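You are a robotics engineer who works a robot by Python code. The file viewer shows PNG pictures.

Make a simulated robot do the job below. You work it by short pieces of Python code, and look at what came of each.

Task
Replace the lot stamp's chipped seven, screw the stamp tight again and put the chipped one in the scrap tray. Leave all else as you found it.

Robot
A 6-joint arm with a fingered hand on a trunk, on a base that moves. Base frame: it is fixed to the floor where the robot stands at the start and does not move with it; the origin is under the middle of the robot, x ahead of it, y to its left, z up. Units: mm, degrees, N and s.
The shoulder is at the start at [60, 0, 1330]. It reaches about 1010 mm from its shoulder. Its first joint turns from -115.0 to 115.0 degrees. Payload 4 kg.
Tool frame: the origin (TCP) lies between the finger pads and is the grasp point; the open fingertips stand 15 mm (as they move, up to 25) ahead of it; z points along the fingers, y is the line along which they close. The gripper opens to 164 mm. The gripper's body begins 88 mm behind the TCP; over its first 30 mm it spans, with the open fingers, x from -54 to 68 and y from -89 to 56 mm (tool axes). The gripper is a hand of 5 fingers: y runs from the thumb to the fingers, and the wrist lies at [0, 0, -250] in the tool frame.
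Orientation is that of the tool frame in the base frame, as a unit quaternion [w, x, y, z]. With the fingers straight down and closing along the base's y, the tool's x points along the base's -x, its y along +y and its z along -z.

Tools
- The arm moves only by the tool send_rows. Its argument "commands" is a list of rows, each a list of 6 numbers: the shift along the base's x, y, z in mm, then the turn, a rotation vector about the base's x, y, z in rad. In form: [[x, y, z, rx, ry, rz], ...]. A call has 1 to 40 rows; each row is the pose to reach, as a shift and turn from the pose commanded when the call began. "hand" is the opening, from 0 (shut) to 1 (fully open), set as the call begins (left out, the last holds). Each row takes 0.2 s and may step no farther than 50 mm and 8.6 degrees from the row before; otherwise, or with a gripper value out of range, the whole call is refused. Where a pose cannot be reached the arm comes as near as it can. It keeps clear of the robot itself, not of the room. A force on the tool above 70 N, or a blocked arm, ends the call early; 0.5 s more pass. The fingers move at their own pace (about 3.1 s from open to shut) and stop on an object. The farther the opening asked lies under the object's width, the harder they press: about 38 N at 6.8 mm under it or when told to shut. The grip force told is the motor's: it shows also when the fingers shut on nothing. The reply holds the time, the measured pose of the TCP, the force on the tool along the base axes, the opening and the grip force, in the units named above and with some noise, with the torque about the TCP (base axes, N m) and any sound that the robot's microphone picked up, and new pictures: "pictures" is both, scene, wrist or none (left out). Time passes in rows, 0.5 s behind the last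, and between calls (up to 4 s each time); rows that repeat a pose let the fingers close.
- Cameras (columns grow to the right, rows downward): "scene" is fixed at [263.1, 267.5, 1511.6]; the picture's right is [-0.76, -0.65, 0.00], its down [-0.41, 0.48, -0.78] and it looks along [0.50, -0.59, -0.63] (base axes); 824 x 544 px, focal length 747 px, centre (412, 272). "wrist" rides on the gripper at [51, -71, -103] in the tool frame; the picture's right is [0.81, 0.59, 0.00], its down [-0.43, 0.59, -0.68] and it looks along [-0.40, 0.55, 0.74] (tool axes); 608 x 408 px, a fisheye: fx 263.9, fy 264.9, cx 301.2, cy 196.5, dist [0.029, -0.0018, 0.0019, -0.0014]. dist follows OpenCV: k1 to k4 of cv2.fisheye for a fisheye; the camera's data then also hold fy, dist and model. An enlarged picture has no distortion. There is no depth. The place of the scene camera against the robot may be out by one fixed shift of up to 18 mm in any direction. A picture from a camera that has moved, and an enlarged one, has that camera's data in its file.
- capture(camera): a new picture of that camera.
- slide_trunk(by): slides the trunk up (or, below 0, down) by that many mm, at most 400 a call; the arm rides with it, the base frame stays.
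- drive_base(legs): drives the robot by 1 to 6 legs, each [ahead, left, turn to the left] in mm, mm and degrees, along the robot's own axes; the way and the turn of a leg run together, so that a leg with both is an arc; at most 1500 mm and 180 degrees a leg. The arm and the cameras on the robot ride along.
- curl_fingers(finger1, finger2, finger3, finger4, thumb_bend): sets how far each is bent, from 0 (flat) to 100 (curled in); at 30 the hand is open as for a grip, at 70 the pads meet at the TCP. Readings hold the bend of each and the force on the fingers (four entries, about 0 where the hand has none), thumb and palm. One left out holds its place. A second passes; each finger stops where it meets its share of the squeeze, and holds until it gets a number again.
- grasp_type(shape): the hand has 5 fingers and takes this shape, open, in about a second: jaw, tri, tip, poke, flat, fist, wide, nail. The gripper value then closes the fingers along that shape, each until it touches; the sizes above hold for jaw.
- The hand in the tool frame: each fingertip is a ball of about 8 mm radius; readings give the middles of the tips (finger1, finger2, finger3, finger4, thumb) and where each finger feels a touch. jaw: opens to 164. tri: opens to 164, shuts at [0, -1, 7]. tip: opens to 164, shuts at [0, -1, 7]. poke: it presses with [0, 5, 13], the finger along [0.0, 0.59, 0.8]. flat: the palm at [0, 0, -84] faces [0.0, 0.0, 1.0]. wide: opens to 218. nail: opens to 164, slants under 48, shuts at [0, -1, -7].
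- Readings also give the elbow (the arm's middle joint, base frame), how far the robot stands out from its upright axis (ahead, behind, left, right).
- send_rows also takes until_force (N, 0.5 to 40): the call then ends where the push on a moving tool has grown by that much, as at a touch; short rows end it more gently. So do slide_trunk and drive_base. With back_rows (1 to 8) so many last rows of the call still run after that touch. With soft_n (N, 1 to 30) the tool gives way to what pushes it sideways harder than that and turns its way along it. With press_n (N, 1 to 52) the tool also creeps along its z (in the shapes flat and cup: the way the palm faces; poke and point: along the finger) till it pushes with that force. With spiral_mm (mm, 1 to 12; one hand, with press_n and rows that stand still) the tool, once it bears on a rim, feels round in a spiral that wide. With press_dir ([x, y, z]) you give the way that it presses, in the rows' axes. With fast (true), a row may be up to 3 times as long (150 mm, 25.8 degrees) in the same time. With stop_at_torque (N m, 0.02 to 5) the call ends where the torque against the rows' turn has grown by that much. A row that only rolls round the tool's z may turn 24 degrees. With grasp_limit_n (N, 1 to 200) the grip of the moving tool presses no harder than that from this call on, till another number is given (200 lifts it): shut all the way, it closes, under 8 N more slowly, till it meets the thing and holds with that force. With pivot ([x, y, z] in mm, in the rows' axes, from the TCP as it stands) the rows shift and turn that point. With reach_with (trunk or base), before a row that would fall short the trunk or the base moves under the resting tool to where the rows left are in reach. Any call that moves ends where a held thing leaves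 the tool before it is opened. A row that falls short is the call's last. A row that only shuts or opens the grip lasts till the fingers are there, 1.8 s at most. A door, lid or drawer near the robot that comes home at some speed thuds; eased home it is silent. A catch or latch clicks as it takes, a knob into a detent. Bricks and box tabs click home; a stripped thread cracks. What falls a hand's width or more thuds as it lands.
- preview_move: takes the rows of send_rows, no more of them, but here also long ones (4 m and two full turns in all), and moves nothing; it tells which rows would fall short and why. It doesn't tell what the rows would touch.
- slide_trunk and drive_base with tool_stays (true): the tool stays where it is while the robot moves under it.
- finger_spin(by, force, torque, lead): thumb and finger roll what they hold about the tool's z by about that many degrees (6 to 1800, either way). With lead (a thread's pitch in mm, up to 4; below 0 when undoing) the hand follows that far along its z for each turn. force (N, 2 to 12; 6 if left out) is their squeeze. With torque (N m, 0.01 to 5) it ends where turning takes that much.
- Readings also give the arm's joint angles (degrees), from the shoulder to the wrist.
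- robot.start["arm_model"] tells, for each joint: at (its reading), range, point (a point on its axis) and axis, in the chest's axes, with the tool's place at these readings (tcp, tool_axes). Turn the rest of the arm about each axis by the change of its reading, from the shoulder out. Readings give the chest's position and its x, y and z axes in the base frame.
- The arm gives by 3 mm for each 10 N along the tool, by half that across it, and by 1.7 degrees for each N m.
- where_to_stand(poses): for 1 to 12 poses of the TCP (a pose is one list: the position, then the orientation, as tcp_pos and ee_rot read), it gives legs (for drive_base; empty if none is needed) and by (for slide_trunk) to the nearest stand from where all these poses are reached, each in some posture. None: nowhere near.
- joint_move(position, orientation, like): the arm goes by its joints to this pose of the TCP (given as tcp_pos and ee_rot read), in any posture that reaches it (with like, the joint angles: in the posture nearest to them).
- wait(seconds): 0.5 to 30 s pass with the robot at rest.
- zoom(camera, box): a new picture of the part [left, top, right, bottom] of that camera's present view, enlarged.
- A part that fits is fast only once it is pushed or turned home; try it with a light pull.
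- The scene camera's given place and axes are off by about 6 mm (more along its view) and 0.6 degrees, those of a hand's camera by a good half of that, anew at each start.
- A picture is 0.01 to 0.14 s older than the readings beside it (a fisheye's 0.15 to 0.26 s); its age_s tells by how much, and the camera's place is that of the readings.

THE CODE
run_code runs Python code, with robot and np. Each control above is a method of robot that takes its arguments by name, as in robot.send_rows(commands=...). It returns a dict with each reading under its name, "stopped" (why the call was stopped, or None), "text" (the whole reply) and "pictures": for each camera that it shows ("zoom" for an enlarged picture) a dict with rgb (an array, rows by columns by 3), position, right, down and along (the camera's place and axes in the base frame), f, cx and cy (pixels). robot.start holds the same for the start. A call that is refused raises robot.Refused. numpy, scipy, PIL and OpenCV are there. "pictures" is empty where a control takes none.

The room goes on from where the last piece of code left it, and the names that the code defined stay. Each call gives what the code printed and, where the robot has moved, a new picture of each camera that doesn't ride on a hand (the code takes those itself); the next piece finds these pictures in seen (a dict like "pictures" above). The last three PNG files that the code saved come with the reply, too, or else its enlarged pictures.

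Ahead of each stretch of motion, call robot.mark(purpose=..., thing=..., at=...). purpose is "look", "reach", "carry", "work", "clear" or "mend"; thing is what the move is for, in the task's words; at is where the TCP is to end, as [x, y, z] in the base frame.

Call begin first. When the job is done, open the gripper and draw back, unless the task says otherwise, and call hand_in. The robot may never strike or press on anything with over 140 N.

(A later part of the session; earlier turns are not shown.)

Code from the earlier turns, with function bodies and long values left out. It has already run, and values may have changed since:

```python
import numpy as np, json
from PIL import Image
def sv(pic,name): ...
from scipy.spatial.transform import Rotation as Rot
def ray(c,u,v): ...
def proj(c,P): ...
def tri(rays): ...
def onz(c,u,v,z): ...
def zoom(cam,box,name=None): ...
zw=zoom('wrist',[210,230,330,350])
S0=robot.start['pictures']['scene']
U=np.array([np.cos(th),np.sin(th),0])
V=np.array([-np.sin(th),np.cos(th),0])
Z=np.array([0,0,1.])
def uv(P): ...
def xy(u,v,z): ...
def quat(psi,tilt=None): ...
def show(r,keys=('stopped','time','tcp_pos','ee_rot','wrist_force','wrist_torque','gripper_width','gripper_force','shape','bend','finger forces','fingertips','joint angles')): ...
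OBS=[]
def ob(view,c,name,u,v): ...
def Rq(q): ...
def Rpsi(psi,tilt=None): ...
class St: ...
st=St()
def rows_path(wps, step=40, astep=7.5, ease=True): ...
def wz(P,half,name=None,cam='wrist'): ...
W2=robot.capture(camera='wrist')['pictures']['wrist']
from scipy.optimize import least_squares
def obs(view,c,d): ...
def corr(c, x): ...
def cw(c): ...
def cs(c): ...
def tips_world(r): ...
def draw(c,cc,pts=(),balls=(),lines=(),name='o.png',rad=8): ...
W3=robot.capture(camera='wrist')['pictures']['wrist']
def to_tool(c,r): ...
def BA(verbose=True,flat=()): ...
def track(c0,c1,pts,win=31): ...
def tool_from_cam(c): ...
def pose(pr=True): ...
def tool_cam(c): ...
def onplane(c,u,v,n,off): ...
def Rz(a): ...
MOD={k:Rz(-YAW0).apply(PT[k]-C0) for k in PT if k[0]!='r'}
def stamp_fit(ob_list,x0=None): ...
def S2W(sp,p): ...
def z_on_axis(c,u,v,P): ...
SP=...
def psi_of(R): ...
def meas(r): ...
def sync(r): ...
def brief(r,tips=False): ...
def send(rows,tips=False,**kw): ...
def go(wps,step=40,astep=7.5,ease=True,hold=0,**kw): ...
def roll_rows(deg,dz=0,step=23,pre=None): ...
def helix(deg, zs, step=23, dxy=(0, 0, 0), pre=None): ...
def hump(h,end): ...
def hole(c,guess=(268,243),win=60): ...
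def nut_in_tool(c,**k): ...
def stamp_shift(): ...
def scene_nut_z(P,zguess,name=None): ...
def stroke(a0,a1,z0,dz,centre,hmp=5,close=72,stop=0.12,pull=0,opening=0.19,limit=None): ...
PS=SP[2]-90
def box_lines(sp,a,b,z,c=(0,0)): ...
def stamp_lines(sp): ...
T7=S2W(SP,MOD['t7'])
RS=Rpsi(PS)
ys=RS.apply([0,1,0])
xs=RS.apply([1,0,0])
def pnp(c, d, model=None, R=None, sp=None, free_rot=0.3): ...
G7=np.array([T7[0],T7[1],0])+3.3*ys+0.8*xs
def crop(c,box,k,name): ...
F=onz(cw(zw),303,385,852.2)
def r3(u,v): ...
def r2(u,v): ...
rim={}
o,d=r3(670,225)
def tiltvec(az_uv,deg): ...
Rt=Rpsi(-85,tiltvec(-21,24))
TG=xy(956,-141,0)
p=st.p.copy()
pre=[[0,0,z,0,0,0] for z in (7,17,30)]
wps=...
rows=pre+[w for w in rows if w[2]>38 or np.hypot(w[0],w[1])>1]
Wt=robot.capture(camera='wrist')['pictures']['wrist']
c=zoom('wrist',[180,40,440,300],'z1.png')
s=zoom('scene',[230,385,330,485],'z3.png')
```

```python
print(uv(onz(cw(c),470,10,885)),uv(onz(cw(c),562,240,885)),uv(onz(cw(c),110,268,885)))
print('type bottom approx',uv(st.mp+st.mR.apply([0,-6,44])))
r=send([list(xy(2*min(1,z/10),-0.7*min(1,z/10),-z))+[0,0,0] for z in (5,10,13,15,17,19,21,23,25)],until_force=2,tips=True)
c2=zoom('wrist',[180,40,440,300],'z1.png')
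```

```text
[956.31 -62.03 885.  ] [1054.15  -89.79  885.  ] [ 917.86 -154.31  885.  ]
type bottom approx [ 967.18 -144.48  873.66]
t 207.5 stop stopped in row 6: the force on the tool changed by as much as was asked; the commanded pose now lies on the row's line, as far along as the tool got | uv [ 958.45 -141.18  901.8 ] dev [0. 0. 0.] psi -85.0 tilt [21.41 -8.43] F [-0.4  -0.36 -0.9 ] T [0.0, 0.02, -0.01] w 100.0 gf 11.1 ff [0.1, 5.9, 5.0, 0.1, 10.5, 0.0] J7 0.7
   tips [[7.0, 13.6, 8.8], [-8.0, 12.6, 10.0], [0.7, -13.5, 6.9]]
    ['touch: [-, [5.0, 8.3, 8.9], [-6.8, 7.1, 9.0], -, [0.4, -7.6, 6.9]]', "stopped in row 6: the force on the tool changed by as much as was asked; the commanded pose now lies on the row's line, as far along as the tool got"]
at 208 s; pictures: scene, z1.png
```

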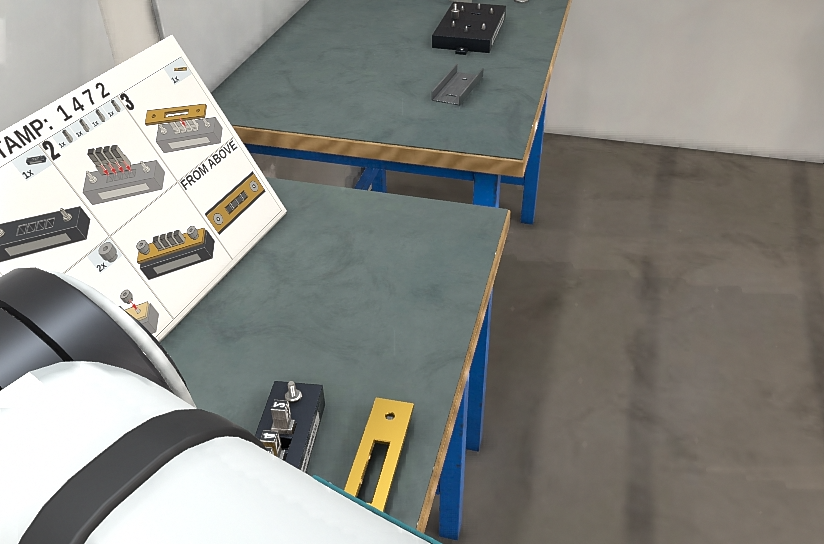

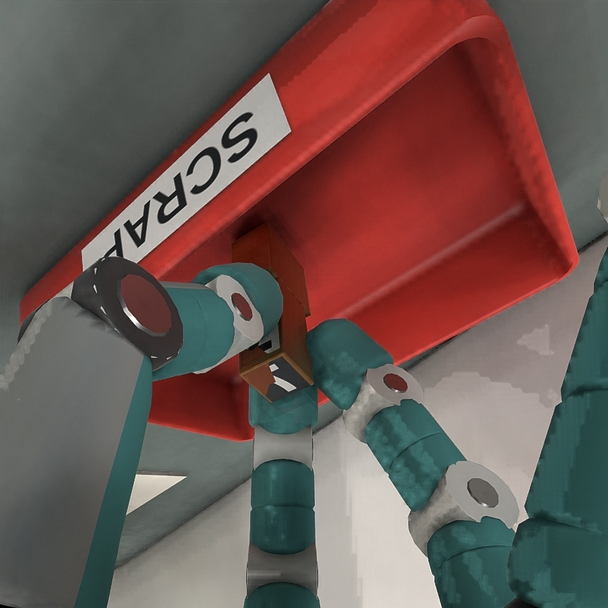

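```python
zW1=[o[1] for o in OBS if o[0]=='W1' and o[2]=='r5'][0]
for n,q in (('5',(154,468)),('9',(251,429)),('7',(356,383)),('3',(468,336))): print(n,uv(onz(cw(zW1),*q,912.4)))
for n,q in (('c1',(38,369)),('c2',(489,158)),('c3',(566,261))): print(n,uv(onz(cw(zW1),*q,877)))
zt=st.R.apply([0,0,1])
robot.mark(purpose='clear',thing='chipped seven',at=[float(a) for a in st.p-45*zt])
r=send([[0]*6]+[list(-a*zt+[0,0,a*0.2])+[0,0,0] for a in (8,24,45)],hand=0.27,tips=True)
c2=zoom('wrist',[180,20,440,280],'z1.png')
```

```text
5 [679.56  94.81 912.4 ]
9 [639.91  95.8  912.4 ]
7 [598.71  95.03 912.4 ]
3 [558.34  95.2  912.4 ]
c1 [706.67  61.48 877.  ]
c2 [527.57  63.17 877.  ]
c3 [527.65 122.3  877.  ]
t 210.7 stop None | uv [ 941.4  -135.48  952.42] dev [-0.24 -0.92  0.41] psi -85.0 tilt [21.49 -8.46] F [-0.62 -0.59 -0.6 ] T [0.03, 0.03, -0.01] w 42.7 gf 0.0 ff [0.0, 0.0, 0.0, 0.1, 0.0, 0.0] J7 0.7
   tips [[18.4, 25.1, 6.9], [-17.8, 24.8, 6.6], [0.4, -30.1, 7.2]]
at 211 s; pictures: scene, z1.png
```

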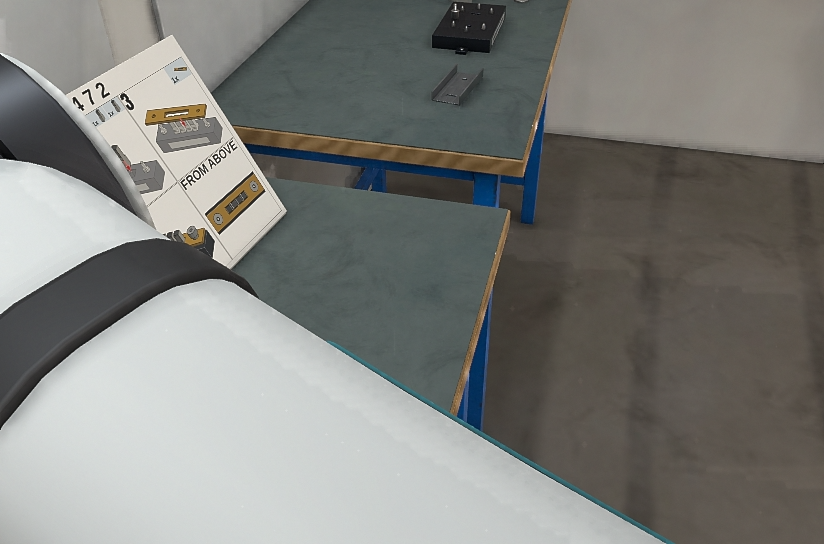

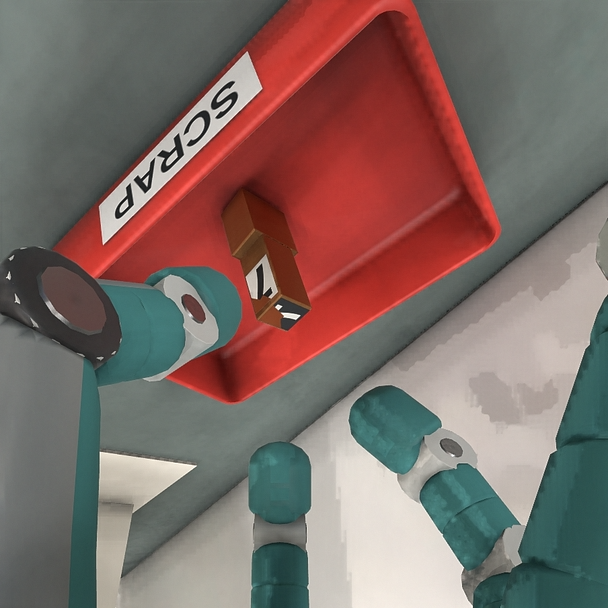

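```python
Wt=robot.capture(camera='wrist')['pictures']['wrist']
q=proj(Wt,ray(c2,266,258)[0]+150*ray(c2,266,258)[1]); print(q)
cty=zoom('wrist',[q[0]-50,q[1]-50,q[0]+50,q[1]+50],'z1.png')
```

```text
[294.25 107.45]
at 211 s; pictures: z1.png
```

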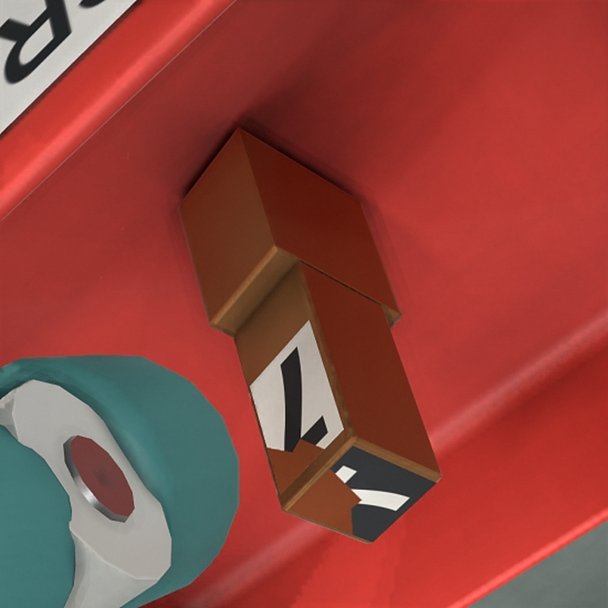

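```python
def type_model(Ls=30,L=52,fa=12,fb=7.5):
    M={}
    for s,(da,db) in dict(FL=(-1,1),FR=(-1,-1),BL=(1,1),BR=(1,-1)).items():
        M['t'+s]=np.array([7.35*da,6.65*db,0]); M['n'+s]=np.array([7.35*da,6.65*db,-Ls]); M['s'+s]=np.array([fa*da,fb*db,-Ls]); M['b'+s]=np.array([fa*da,fb*db,-L])
    return M
d=dict(tFL=(352,441),tFR=(284,512),tBR=(372,544),tBL=(442,477),sFL=(276,250),sFR=(208,324),sBL=(402,315),bFL=(238,127),bFR=(178,204),bBL=(360,198),nFL=(301,262))
cc=cw(cty)
def f(x):
    M=type_model(*x[4:]); return np.concatenate([proj(cc,Rz(x[3]).apply(M[k])+x[:3])-d[k] for k in d])
s_=least_squares(f,list(xy(975,-147,907))+[5,30,52,12,7.5]); print(uv(s_.x[:3]),s_.x[3:],np.round(s_.fun,1))
N7=xy(599,95.2,912.4); RR=Rpsi(25.5); yr=RR.apply([0,1,0]); xr=RR.apply([1,0,0])
GN=np.array([N7[0],N7[1],0])+3.0*yr
robot.mark(purpose='reach',thing='new seven in the rack',at=[float(a) for a in GN+[0,0,904]])
wps=[(xy(880,-95,985),Rpsi(-68,tiltvec(-21,19))),(xy(650,70,985),Rpsi(8,tiltvec(-21,2))),(GN+[0,0,965],Rpsi(23)),(GN+[0,0,938],RR)]
rows,_,_=rows_path(wps,step=36,astep=8); print(len(rows))
print(robot.preview_move(commands=rows)['text'][:200])
r=send(rows+[rows[-1]],hand=0.19,tips=True)
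Wt=robot.capture(camera='wrist')['pictures']['wrist']; sv(Wt,'w.png')
cN0=zoom('wrist',[200,50,420,270],'z1.png')
```

```text
[ 961.46 -141.38  907.11] [20.64 30.44 54.33 11.07  6.93] [ 2.4 -1.3  0.9 -1.2  0.2  0.  -0.1  1.5 -0.6 -2.2  3.1  2.1  0.   1.1
 -1.2 -1.3 -0.2  0.8 -0.6  1.2 -4.2 -0.3]
16
every row is in reach
fingertips at the last pose, as now bent (base frame): [[412.0, 266.0, 950.0], [470.0, 362.0, 932.0], [502.0, 378.0, 932.0], [614.0, 363.0, 950.0], [510.0, 320.0, 932.0]]
t 214.7 stop None | uv [598.28  96.04 938.56] dev [-0.73 -2.16  0.56] psi 25.4 tilt [ 0.   -0.04] F [-0.4  -0.14 -0.2 ] T [0.03, 0.02, 0.04] w 30.3 gf 0.0 ff [0.0, 0.0, 0.1, 0.0, 0.1, 0.1] J7 -97.3
   tips [[13.9, 19.5, 7.0], [-13.9, 19.3, 7.6], [-0.8, -23.6, 7.5]]
at 215 s; pictures: scene, w.png, z1.png
```

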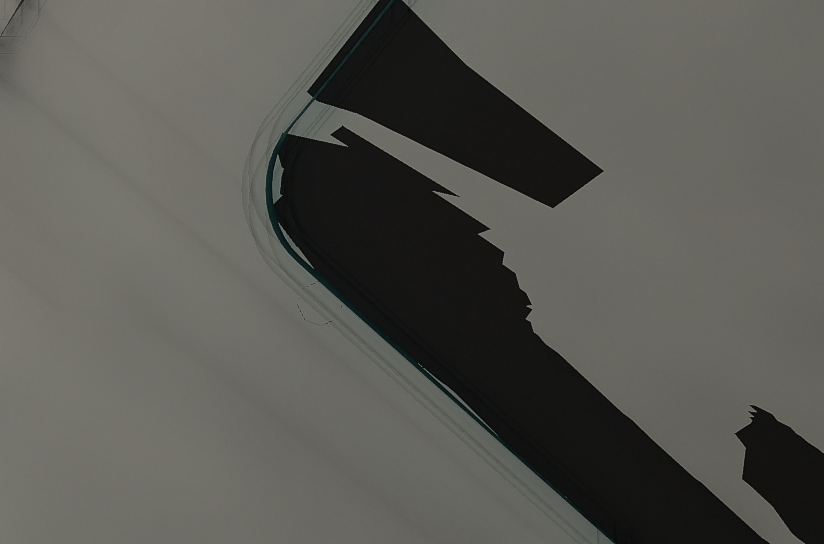

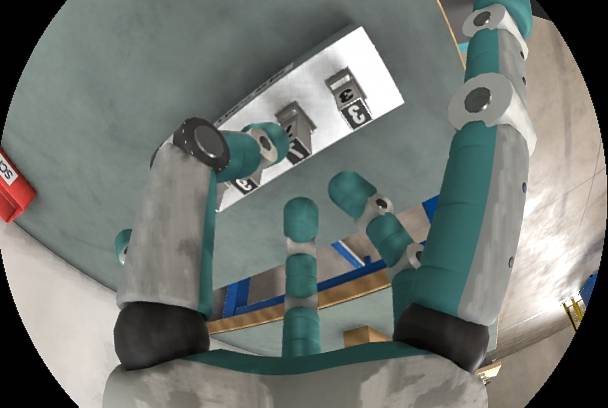

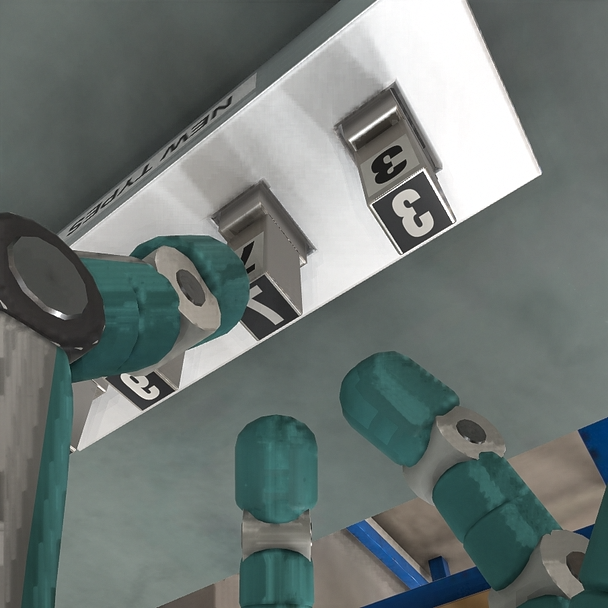

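```python
cN1=zoom('wrist',[265,55,385,175],'z1.png')
cN2=zoom('wrist',[220,130,320,230],'z2.png')
```

```text
at 215 s; pictures: z1.png, z2.png
```

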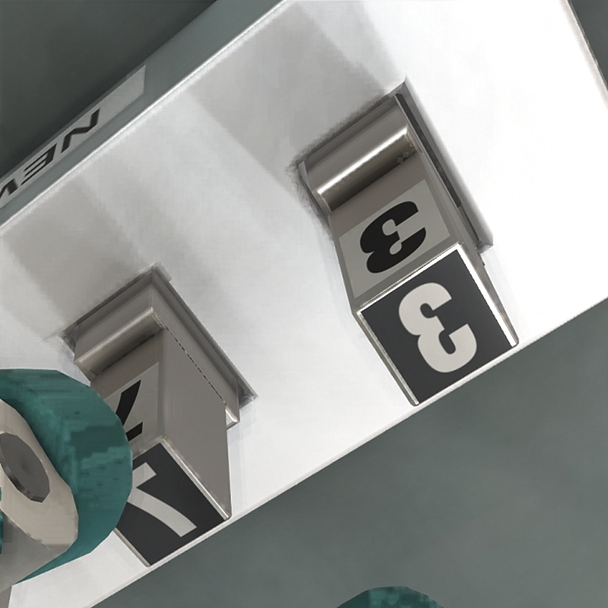

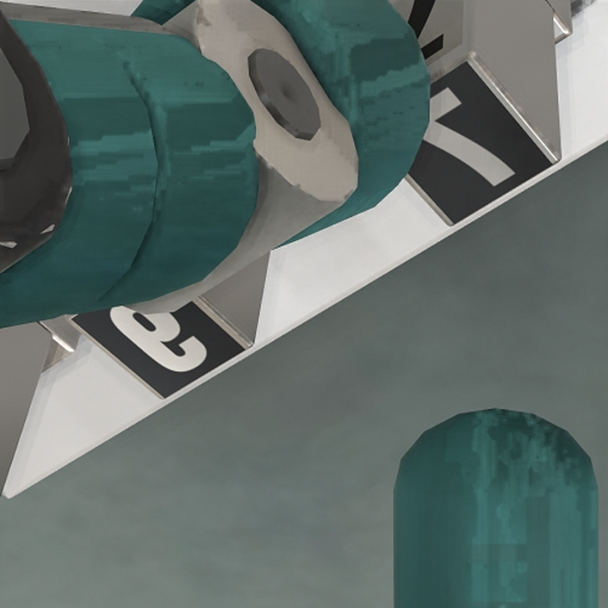

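```python
TM=type_model(30.4,54.3,11.07,6.93)
def t2tool(m): return np.array([m[1],m[0],-m[2]])   # type (a,b,z) -> tool axes
def fit_rack(obsl,x0):
    def f(x):
        Rr=Rot.from_rotvec(np.radians(x[3:6])); res=[]
        for c,i,k,q in obsl:
            res+=list(proj(tool_cam(c),x[:3]+Rr.apply(t2tool(TM[k])+[40.2*i,0,0]))-q)
        return np.concatenate([res,x[3:5]/0.4*1.5])
    s=least_squares(f,list(x0)+[0,0,0]); print('seven top in tool',s.x,'rms %.2f'%np.sqrt((s.fun**2).mean())); return s.x
x=fit_rack([(cN1,1,'tFL',(459,243)),(cN1,1,'tFR',(355,310)),(cN1,1,'tBR',(415,407)),(cN1,1,'tBL',(519,344)),(cN1,0,'tFL',(162,437)),(cN1,0,'tBL',(231,517)),(cN1,0,'tBR',(151,568)),(cN2,-1,'tBR',(165,401)),(cN2,-1,'tBL',(252,345)),(cN2,-1,'tFR',(70,317))],[0,-3,26])
print(uv(st.mp+st.mR.apply(x[:3])))
```

```text
seven top in tool [ 0.49 -6.21 23.6  -0.03  0.11 -0.08] rms 1.16
[597.76  89.82 914.97]
at 215 s; pictures: none, as the robot has not moved
```

```python
mv=st.mR.apply(x[:3]-np.array([0,-3.2,-9.0])); print(uv(mv))
r=go([(st.p+mv*[1,1,0.4],st.R),(st.p+mv,st.R)],step=12,hold=1,tips=True)
cN3=zoom('wrist',[235,120,385,270],'z1.png')
cN4=zoom('wrist',[300,70,420,190],'z2.png')
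```

```text
[ -0.51  -3.03 -32.6 ]
t 215.7 stop None | uv [598.34  93.59 905.61] dev [-0.16 -1.59  0.21] psi 25.3 tilt [-0.09 -0.03] F [-1.33 -0.69 -0.2 ] T [0.0, 0.02, 0.02] w 30.3 gf 0.0 ff [0.1, 0.0, 0.0, 0.1, 0.1, 0.1] J7 -97.9
   tips [[13.9, 19.5, 7.0], [-13.9, 19.3, 7.6], [-0.8, -23.6, 7.5]]
at 216 s; pictures: scene, z1.png, z2.png
```

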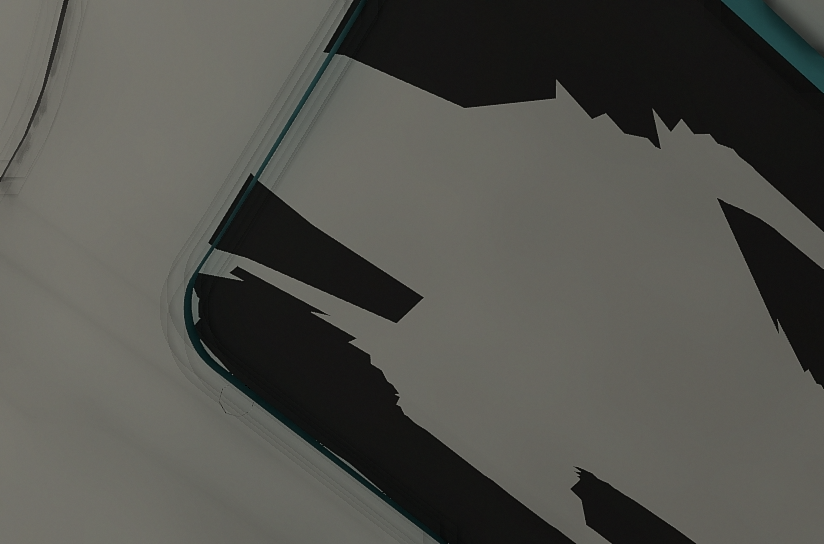

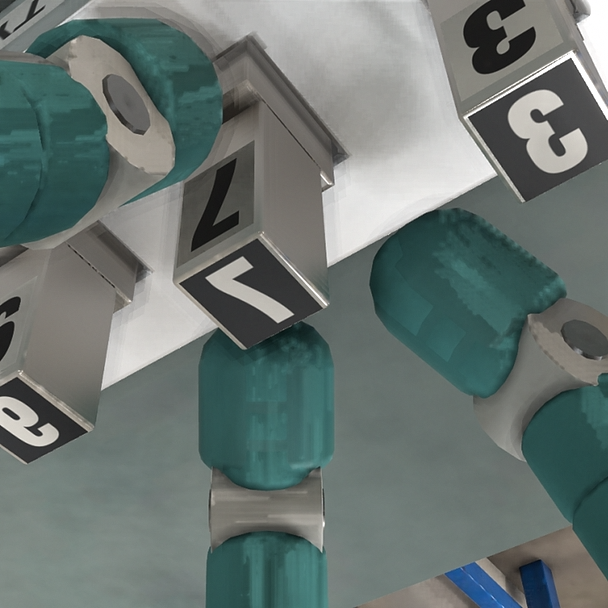

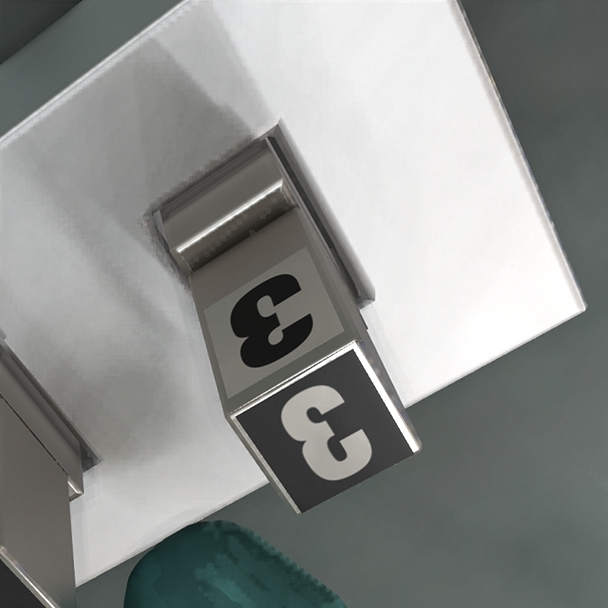

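```python
x=fit_rack([(cN3,0,'tFL',(262,233)),(cN3,0,'tFR',(173,283)),(cN3,0,'tBR',(244,350)),(cN3,0,'tBL',(330,304)),(cN3,1,'tFL',(571,52)),(cN3,1,'tFR',(462,115)),(cN3,1,'tBR',(524,203)),(cN3,-1,'tFL',(20,372)),(cN3,-1,'tBL',(94,428)),(cN3,-1,'tBR',(27,464))],[0,-3,-9])
r=robot.curl_fingers(finger2=71,finger3=71,thumb_bend=67); brief(r,True); print(r['bend'])
cN5=zoom('wrist',[235,120,385,270],'z1.png')
robot.mark(purpose='carry',thing='new seven, into the stamp',at=[float(a) for a in G7+[0,0,913]])
if r['gripper_force']>4:
    r=send([[0,0,z,0,0,0] for z in (2,5,9,13,17,22,28,35)],until_force=8,tips=True)
cN6=zoom('wrist',[235,100,385,250],'z2.png')
```

```text
seven top in tool [ 0.02 -2.96 -7.83  0.22 -0.11 -0.05] rms 1.31
t 217.0 stop None | uv [598.27  93.74 906.68] dev [-0.23 -1.43  1.27] psi 25.3 tilt [-0.1   0.06] F [ 0.12 -0.08  0.42] T [0.0, 0.02, -0.02] w 100.3 gf 3.9 ff [0.0, 2.1, 2.1, 0.0, 4.2, 0.1] J7 -97.9
   tips [[8.5, 11.3, 9.3], [-7.4, 12.3, 9.3], [0.4, -14.2, 8.3]]
    ['touch: [-, [7.0, 5.0, 9.0], [-6.8, 5.9, 9.6], -, [0.1, -8.8, 8.2]]']
[0.0, 66.0, 66.0, 0.0, 68.0]
at 217 s; pictures: scene, z1.png, z2.png
```

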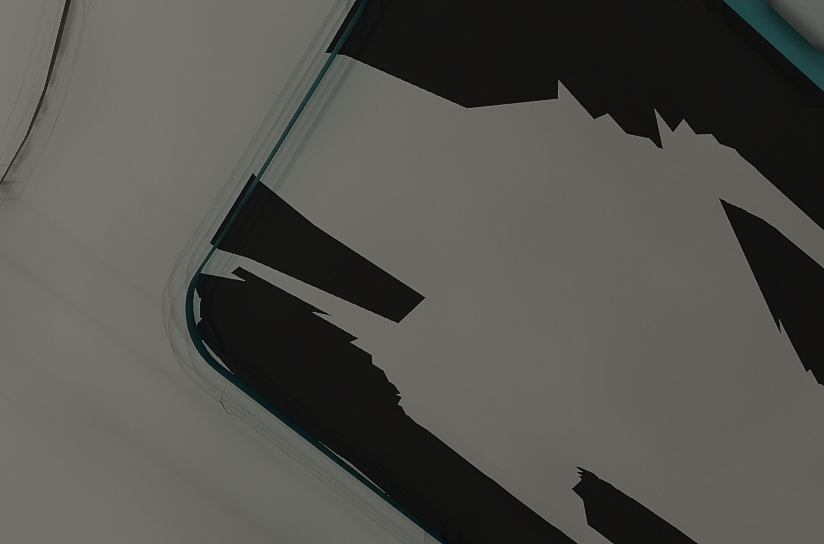

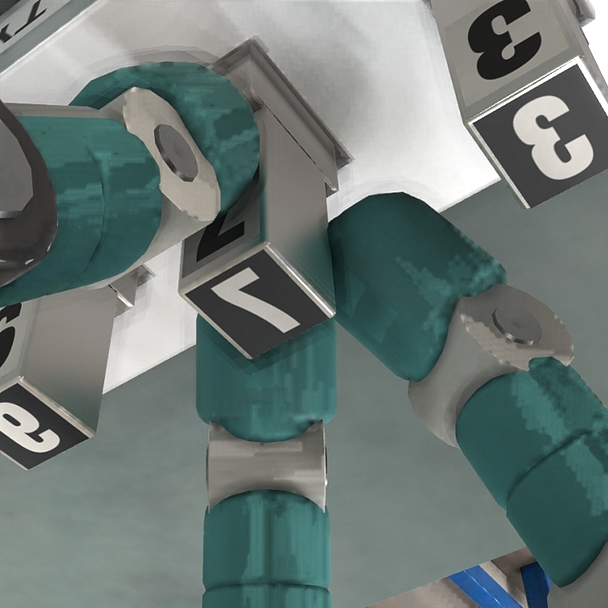

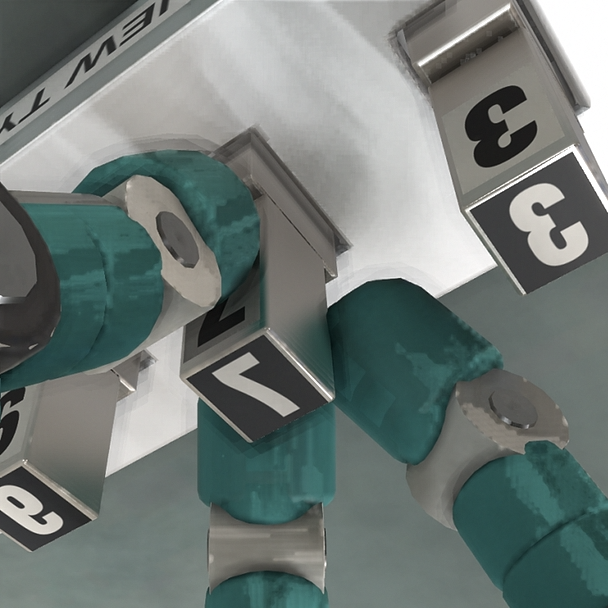

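```python
r=send([[0,0,z,0,0,0] for z in (2,5,9,13,17,22,28,35)],until_force=6,tips=True)
cN6=zoom('wrist',[235,100,385,250],'z2.png')
cN7=zoom('wrist',[265,110,345,190],'z1.png')
```

```text
t 219.7 stop None | uv [598.04  93.87 941.15] dev [-0.47 -1.31  0.74] psi 25.4 tilt [-0.02  0.06] F [-0.49  0.13 -1.4 ] T [0.01, 0.03, -0.01] w 100.7 gf 7.0 ff [0.0, 3.6, 3.4, 0.1, 6.5, 0.0] J7 -97.8
   tips [[8.0, 12.6, 10.8], [-7.5, 12.9, 9.5], [0.6, -14.4, 6.2]]
    ['touch: [-, [7.5, 7.1, 9.5], [-6.7, 7.5, 7.7], -, [-0.1, -8.2, 6.7]]']
at 220 s; pictures: scene, z2.png, z1.png
```

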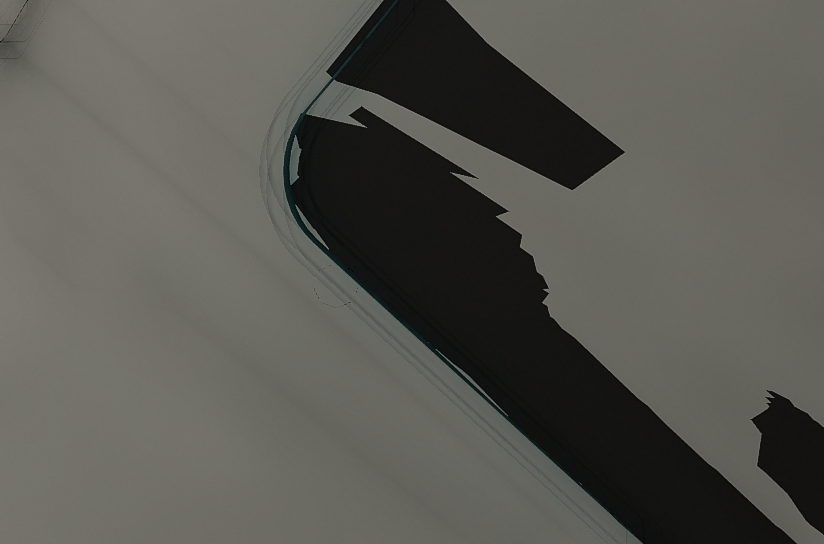

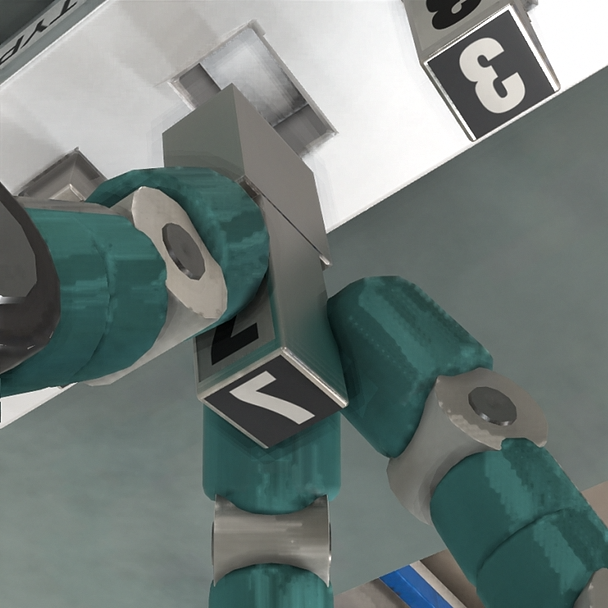

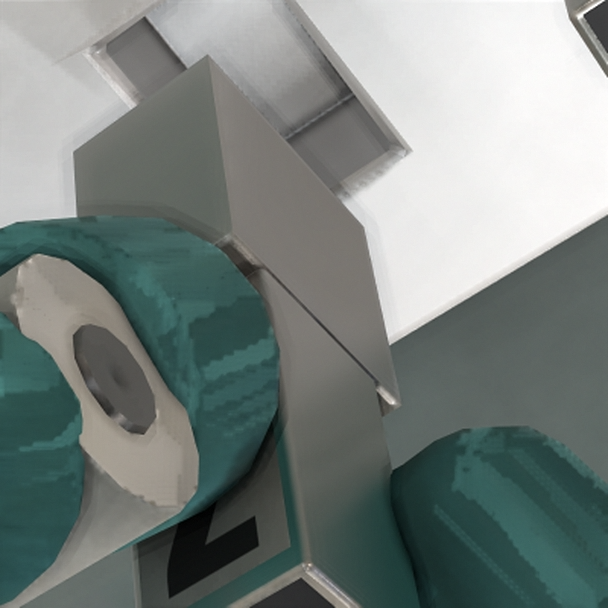

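```python
def fit_type(obsl,x0=(0,0,-9,0,0,0),extra=None):
    def f(x):
        Rr=Rot.from_rotvec(np.radians(x[3:6])); res=[]
        for c,d in obsl:
            for k,q in d.items(): res+=list(proj(tool_cam(c),x[:3]+Rr.apply(t2tool(TM[k])))-q)
        return np.array(res)
    s=least_squares(f,list(x0)); cov=np.linalg.inv(s.jac.T@s.jac)*max(1.5**2,(s.fun**2).mean())
    Rr=Rot.from_rotvec(np.radians(s.x[3:6]))
    print('type top in tool',s.x,'sd',np.sqrt(np.diag(cov)),'rms %.2f'%np.sqrt((s.fun**2).mean()),'bottom',s.x[:3]+Rr.apply([0,0,54.3])); print(np.round(s.fun,1)); return s.x[:3],Rr
tp,tR=fit_type([(cN6,dict(tFL=(284,350),tFR=(197,396),tBR=(266,448),tBL=(348,404),bFL=(233,84),bFR=(162,132),bBL=(313,172),sBL=(331,263))),(cN7,dict(bFL=(208,55),bFR=(74,151),bBL=(362,224),sFL=(230,237),sBL=(399,406),tFL=(308,567)))])
```

```text
type top in tool [-0.07  1.91 -7.81  8.9  -0.48 -1.07] sd [0.2  0.28 0.41 0.16 0.13 0.23] rms 1.38 bottom [-0.6  -6.49 45.83]
[-1.2 -1.5  2.4  1.2  1.3 -0.2 -0.5  0.7 -2.2 -1.3  1.4  0.2 -1.9 -0.9
  0.5  2.4 -2.  -0.4  2.1 -0.9 -1.2  0.9  2.1 -0.8  1.   0.8 -1.8  0.1]
at 220 s; pictures: none, as the robot has not moved
```

```python
def tool_for_type(zb,off=(0,0,0)):
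    R=RS*tR.inv(); Pb=np.array([T7[0],T7[1],zb])+off
    return Pb-R.apply(tp+tR.apply([0,0,54.3])),R
pI,RI=tool_for_type(893); print(uv(pI),psi_of(RI),np.degrees(uv(RI.apply([0,0,1]))))
p=st.p.copy()
def slerp(A,B,t): return Rot.from_rotvec((B*A.inv()).as_rotvec()*t)*A
wps=[(p+[0,0,35],st.R),(xy(602,50,995),slerp(st.R,RI,0.12)),(pI+xy(-2,35,58),slerp(st.R,RI,0.92)),(pI+[0,0,44],RI),(pI+[0,0,30],RI)]
rows,_,_=rows_path(wps,step=30,astep=7.5)
base=np.array(rows[-1]); rows+=[list(base+[0,0,-z,0,0,0]) for z in (12,22,28,30,30)]
print(len(rows),robot.preview_move(commands=rows)['text'][:100])
r=send(rows,tips=True)
cI0=zoom('wrist',[235,100,385,250],'z2.png')
cI1=zoom('wrist',[265,100,355,190],'z1.png')
sI=zoom('scene',[230,385,330,465],'z3.png')
```

```text
[ 621.37 -303.67  939.29] -57.80991329474561 [  8.74   1.56 -56.6 ]
22 every row is in reach
fingertips at the last pose, as now bent (base frame): [[600.0, 70.0, 945.0], 
t 225.0 stop None | uv [ 620.79 -304.6   939.32] dev [-0.58 -0.93  0.03] psi -57.9 tilt [8.87 1.56] F [ 0.17  0.36 -0.3 ] T [-0.04, -0.01, 0.0] w 100.7 gf 6.6 ff [0.0, 3.6, 3.2, 0.0, 6.6, 0.0] J7 -67.2
   tips [[8.0, 12.6, 10.8], [-7.5, 12.9, 9.5], [0.6, -14.4, 6.2]]
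    ['touch: [-, [7.5, 7.4, 8.8], [-6.5, 7.3, 7.3], -, [-0.4, -8.2, 7.3]]']
at 225 s; pictures: scene, z2.png, z1.png, z3.png
```

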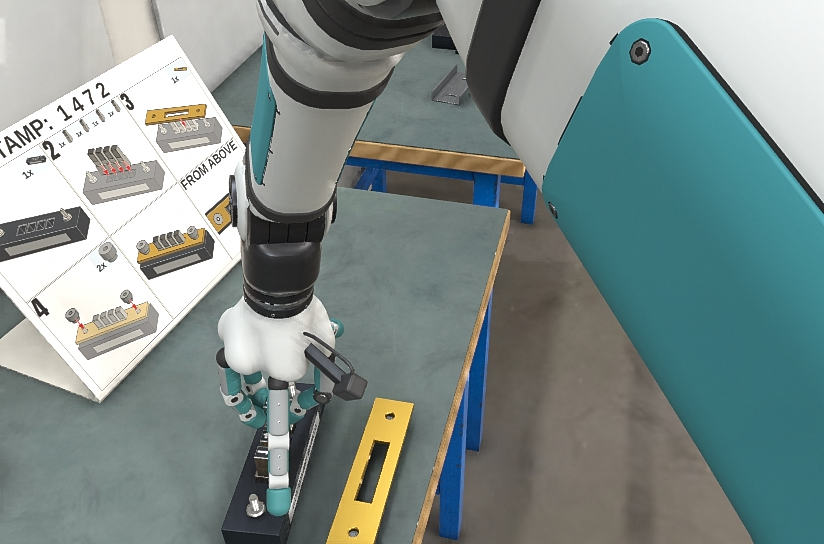

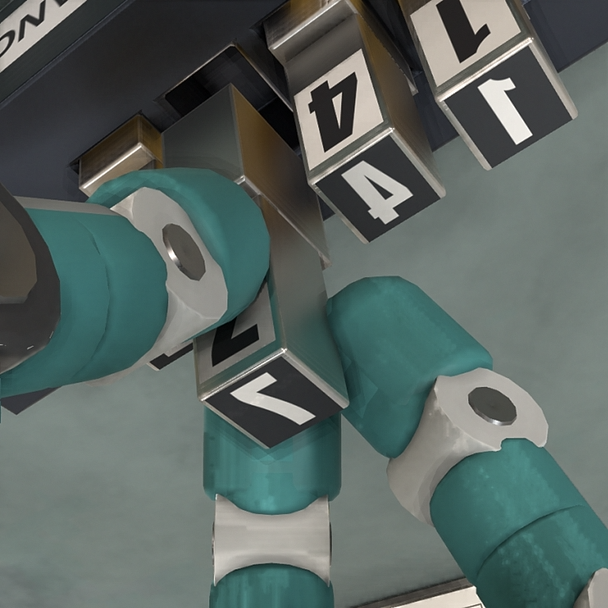

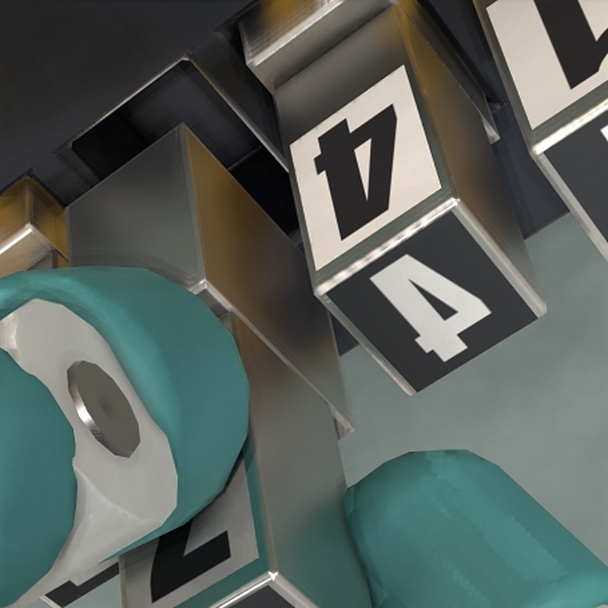

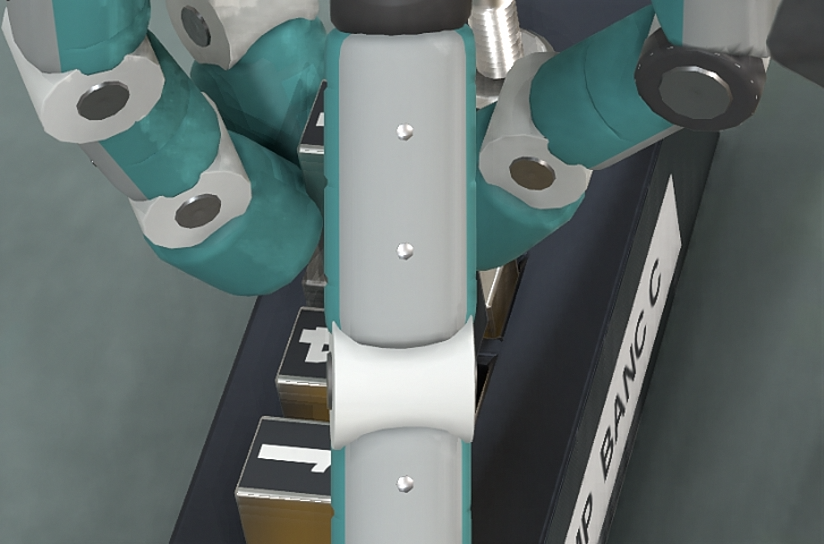

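```python
for nm,b in (('t1',30.1),('t4',10.03),('t7',-10.03),('t2',-30.1)):
    for s_,(da,db) in dict(FL=(-1,1),FR=(-1,-1),BL=(1,1),BR=(1,-1)).items(): MOD[nm+'s'+s_]=np.array([11.07*da,b+6.93*db,921.22-30.4])
p,R=pnp(cI0,dict(t4FL=(391,128),t4FR=(309,183),t4BR=(369,244),t4BL=(445,194),t1FL=(531,35),t1FR=(436,97),t1BR=(488,171),t1BL=(578,114),t4sFR=(266,45),t2sFL=(142,146),t2sFR=(80,186)))
def W2S(P): return Rz(-SP[2]).apply(np.array(P)-[SP[0],SP[1],0])
def cam_at(c,p,R):
    d=tool_cam(c); d=dict(d); d['position']=p+R.apply(d['position'])
    for k in ('right','down','along'): d[k]=R.apply(d[k])
    return d
c1_=cam_at(cI1,p,R)
for q in ((189,60),(72,146),(190,53),(58,147)): print('pocket corner',W2S(onz(c1_,*q,885.2)))
tp2,tR2=fit_type([(cI0,dict(tFL=(285,350),tFR=(199,396),tBR=(268,448),tBL=(349,404),bFL=(231,83),bFR=(161,131),sBL=(331,263),sFL=(244,180))),(cI1,dict(bFL=(183,123),bFR=(65,206),sFL=(203,285),sBL=(355,431),tFL=(274,575)))])
bot=p+R.apply(tp2+tR2.apply([0,0,54.3])); top=p+R.apply(tp2)
print('bottom in stamp',W2S(bot),'top',W2S(top),'yaw',psi_of(R*tR2)-PS)
ln=[[p+R.apply(tp2+tR2.apply(t2tool(TM['b'+k])))+[0,0,885.5-bot[2]] for k in ('FL','FR','BR','BL','FL')]]
draw(cI1,c1_,lines=ln,name='z1.png')
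```

```text
pnp uv [ 621.74 -305.22  938.75] vs meas [ 0.95 -0.63 -0.58] rot [ 0.06  0.11 -0.29] rms 1.37
pocket corner [-11.69  -2.37 885.2 ]
pocket corner [-11.97 -16.73 885.2 ]
pocket corner [-12.19  -1.86 885.2 ]
pocket corner [-12.77 -17.82 885.2 ]
type top in tool [-0.2   2.38 -7.48  9.49 -0.54 -1.15] sd [0.23 0.33 0.48 0.22 0.16 0.29] rms 1.44 bottom [-0.8  -6.57 46.08]
[-1.   0.   2.   2.6  0.6  0.  -0.7  0.9 -1.5 -0.2  1.3  1.4 -0.   1.9
  0.1 -2.2 -2.1 -0.5  2.2  0.4  2.6 -1.7 -2.4 -0.3 -0.8 -0.4]
bottom in stamp [  0.17 -11.74 892.2 ] top [  0.66 -11.78 946.5 ] yaw -0.305542800189464
at 225 s; pictures: z1.png
```

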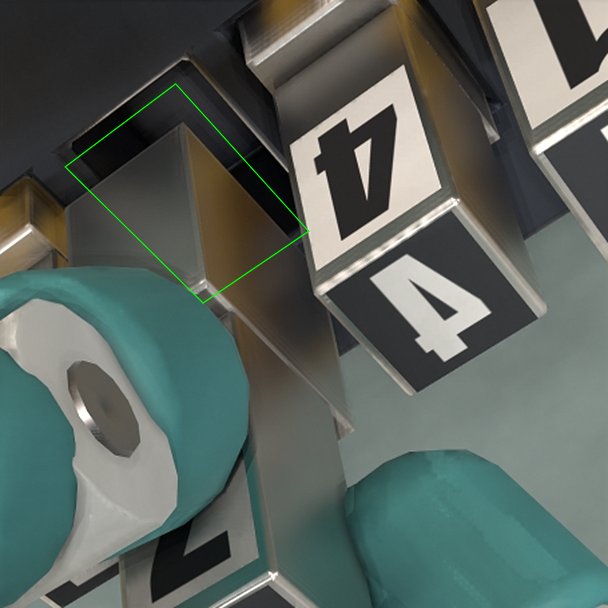

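```python
cor=-0.4*ys+2.0*xs
rows=[list(cor*f_+[0,0,-z])+[0,0,0] for f_,z in ((0.8,1.5),(1,3.5),(1,5),(1,6.5),(1,8),(1,10),(1,13),(1,16),(1,19),(1,22),(1,24),(1,25.5),(1,27),(1,28))]
r=send(rows,until_force=3,tips=True)
cI2=zoom('wrist',[235,120,385,270],'z2.png')
sI=zoom('scene',[230,385,330,465],'z3.png')
```

```text
t 227.2 stop stopped in row 9: the force on the tool changed by as much as was asked; the commanded pose now lies on the row's line, as far along as the tool got | uv [ 620.03 -303.27  928.02] dev [0. 0. 0.] psi -57.9 tilt [8.88 1.55] F [-0.58 -0.28 -0.3 ] T [-0.03, -0.03, -0.01] w 100.2 gf 1.9 ff [0.0, 0.1, 1.9, 0.0, 2.6, 0.0] J7 -67.5
   tips [[7.2, 10.2, 9.6], [-6.5, 10.1, 7.5], [0.3, -18.4, 8.9]]
    ['touch: [-, -, [-4.3, 6.2, 9.2], -, [0.2, -12.5, 8.9]]', "stopped in row 9: the force on the tool changed by as much as was asked; the commanded pose now lies on the row's line, as far along as the tool got"]
at 227 s; pictures: scene, z2.png, z3.png
```

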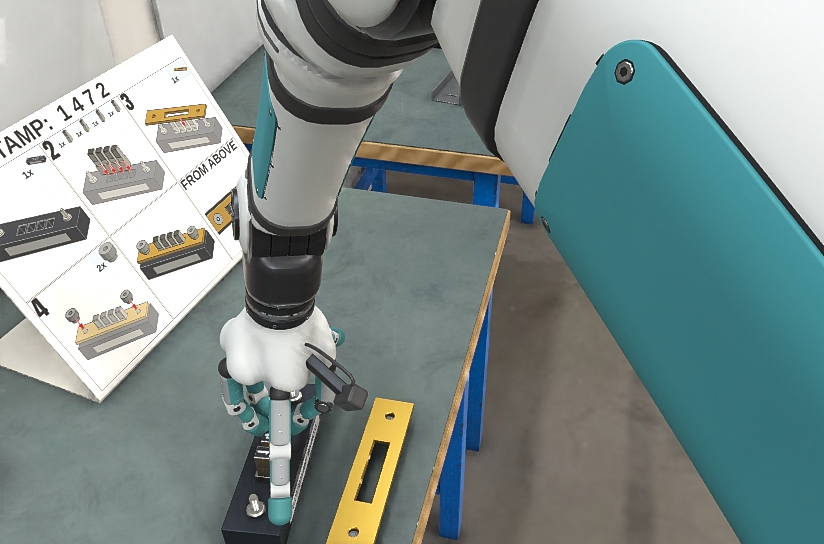

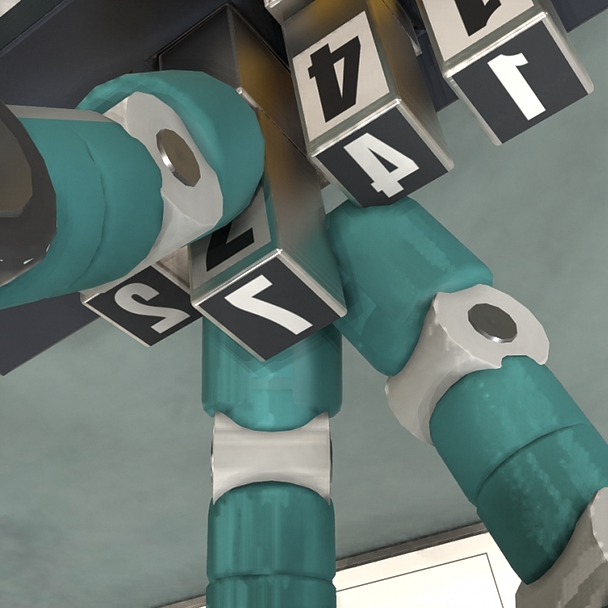

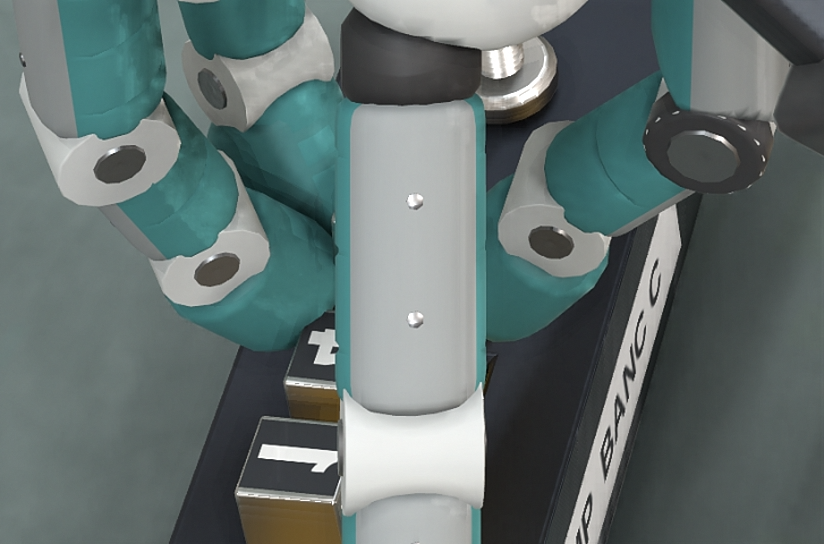

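```python
cI3=zoom('wrist',[260,100,340,180],'z1.png')
cI4=zoom('wrist',[235,100,385,250],'z2.png')
```

```text
at 227 s; pictures: z1.png, z2.png
```

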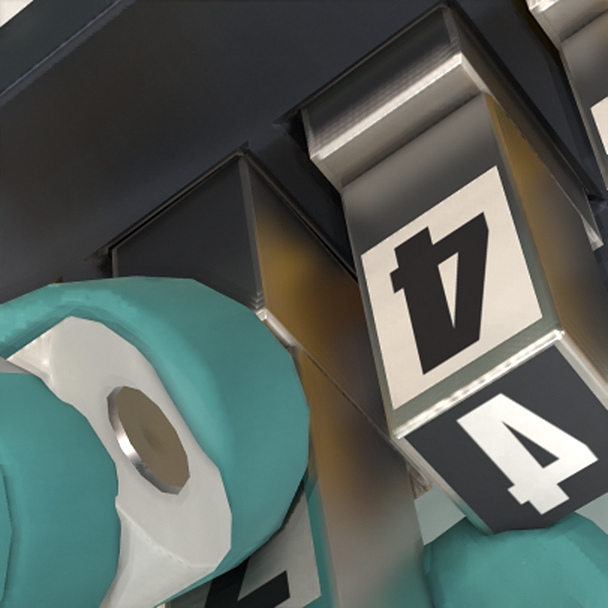

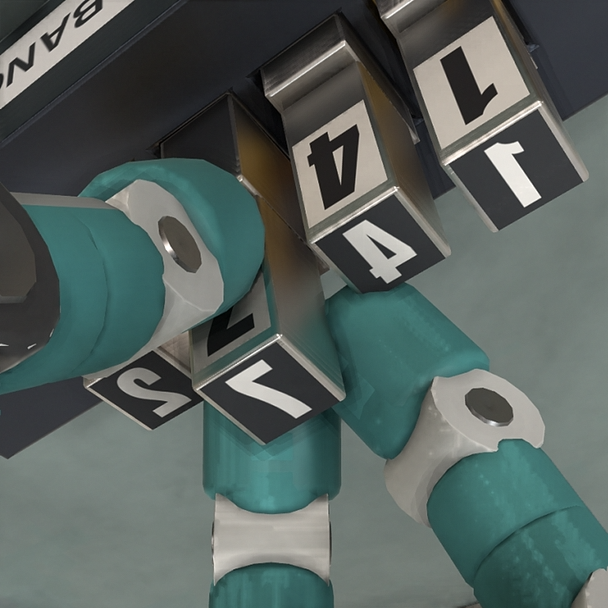

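```python
p,R=pnp(cI4,dict(t4FL=(396,186),t4FR=(307,242),t4BL=(453,255),t1FL=(540,99),t1FR=(439,163),t1BR=(495,233),t1BL=(589,179),t4sFR=(265,96),t4sFL=(344,41),t2FR=(83,386),t2BR=(152,430)))
tp2,tR2=fit_type([(cI4,dict(tFL=(279,334),tFR=(191,390),tBR=(264,446),tBL=(345,396),sFL=(242,177))),(cI3,dict(sFL=(260,312)))])
bot=p+R.apply(tp2+tR2.apply([0,0,54.3])); top=p+R.apply(tp2)
print('bottom in stamp',W2S(bot),'top',W2S(top),'yaw',psi_of(R*tR2)-PS)
c1_=cam_at(cI3,p,R)
for q in ((242,153),(111,247),(243,146),(97,254)): print('mouth',W2S(onz(c1_,*q,885.2)))
ln=[[p+R.apply(tp2+tR2.apply(t2tool(TM[l+k]))) for k in ('FL','FR','BR','BL','FL')] for l in 'bs']
draw(cI3,c1_,lines=ln,name='z1.png')
```

```text
pnp uv [ 621.21 -302.97  928.02] vs meas [ 1.18  0.31 -0.  ] rot [-0.17  0.18  0.16] rms 1.72
type top in tool [ 1.09 -0.67 -9.33  4.86 -3.49 -1.52] sd [0.36 0.49 0.69 0.54 0.48 0.7 ] rms 1.41 bottom [-2.27 -5.22 44.68]
[-1.6 -0.   2.1 -1.5  0.1  0.4  0.2  1.8 -3.  -0.5  1.2 -0. ]
bottom in stamp [  0.9  -11.06 883.05] top [ -2.81  -8.1  937.14] yaw 0.32682679414863003
mouth [-11.91  -2.61 885.2 ]
mouth [-12.02 -16.48 885.2 ]
mouth [-12.36  -2.16 885.2 ]
mouth [-12.26 -17.82 885.2 ]
at 227 s; pictures: z1.png
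```

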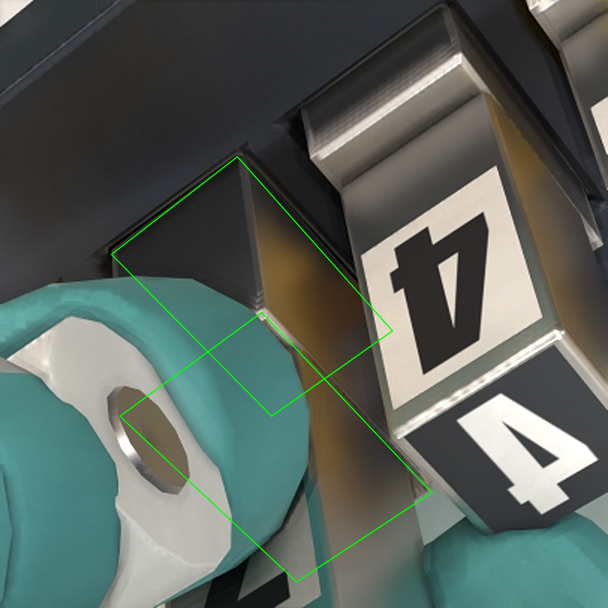

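```python
cor=2.4*ys-0.9*xs
rows=[list(cor*f_+[0,0,-z])+[0,0,0] for f_,z in ((0.5,0),(1,0),(1,0.7),(1,1.5),(1,2.5),(1,3.5),(1,5),(1,6.5))]
r=send(rows,until_force=2.5,tips=True)
cI3=zoom('wrist',[260,100,340,180],'z1.png')
cI4=zoom('wrist',[235,100,385,250],'z2.png')
```

```text
t 229.2 stop None | uv [ 623.63 -303.49  921.78] dev [1.11 0.36 0.26] psi -57.8 tilt [8.84 1.53] F [ 1.07 -0.07 -1.1 ] T [0.02, -0.05, -0.01] w 100.6 gf 8.1 ff [0.1, 4.6, 4.6, 0.1, 7.4, 0.1] J7 -67.5
   tips [[6.8, 12.9, 9.0], [-7.8, 12.7, 10.0], [0.2, -13.0, 5.0]]
    ['touch: [-, [6.4, 7.4, 9.1], [-5.5, 8.4, 8.8], -, [-0.6, -7.6, 5.3]]']
at 229 s; pictures: scene, z1.png, z2.png
```

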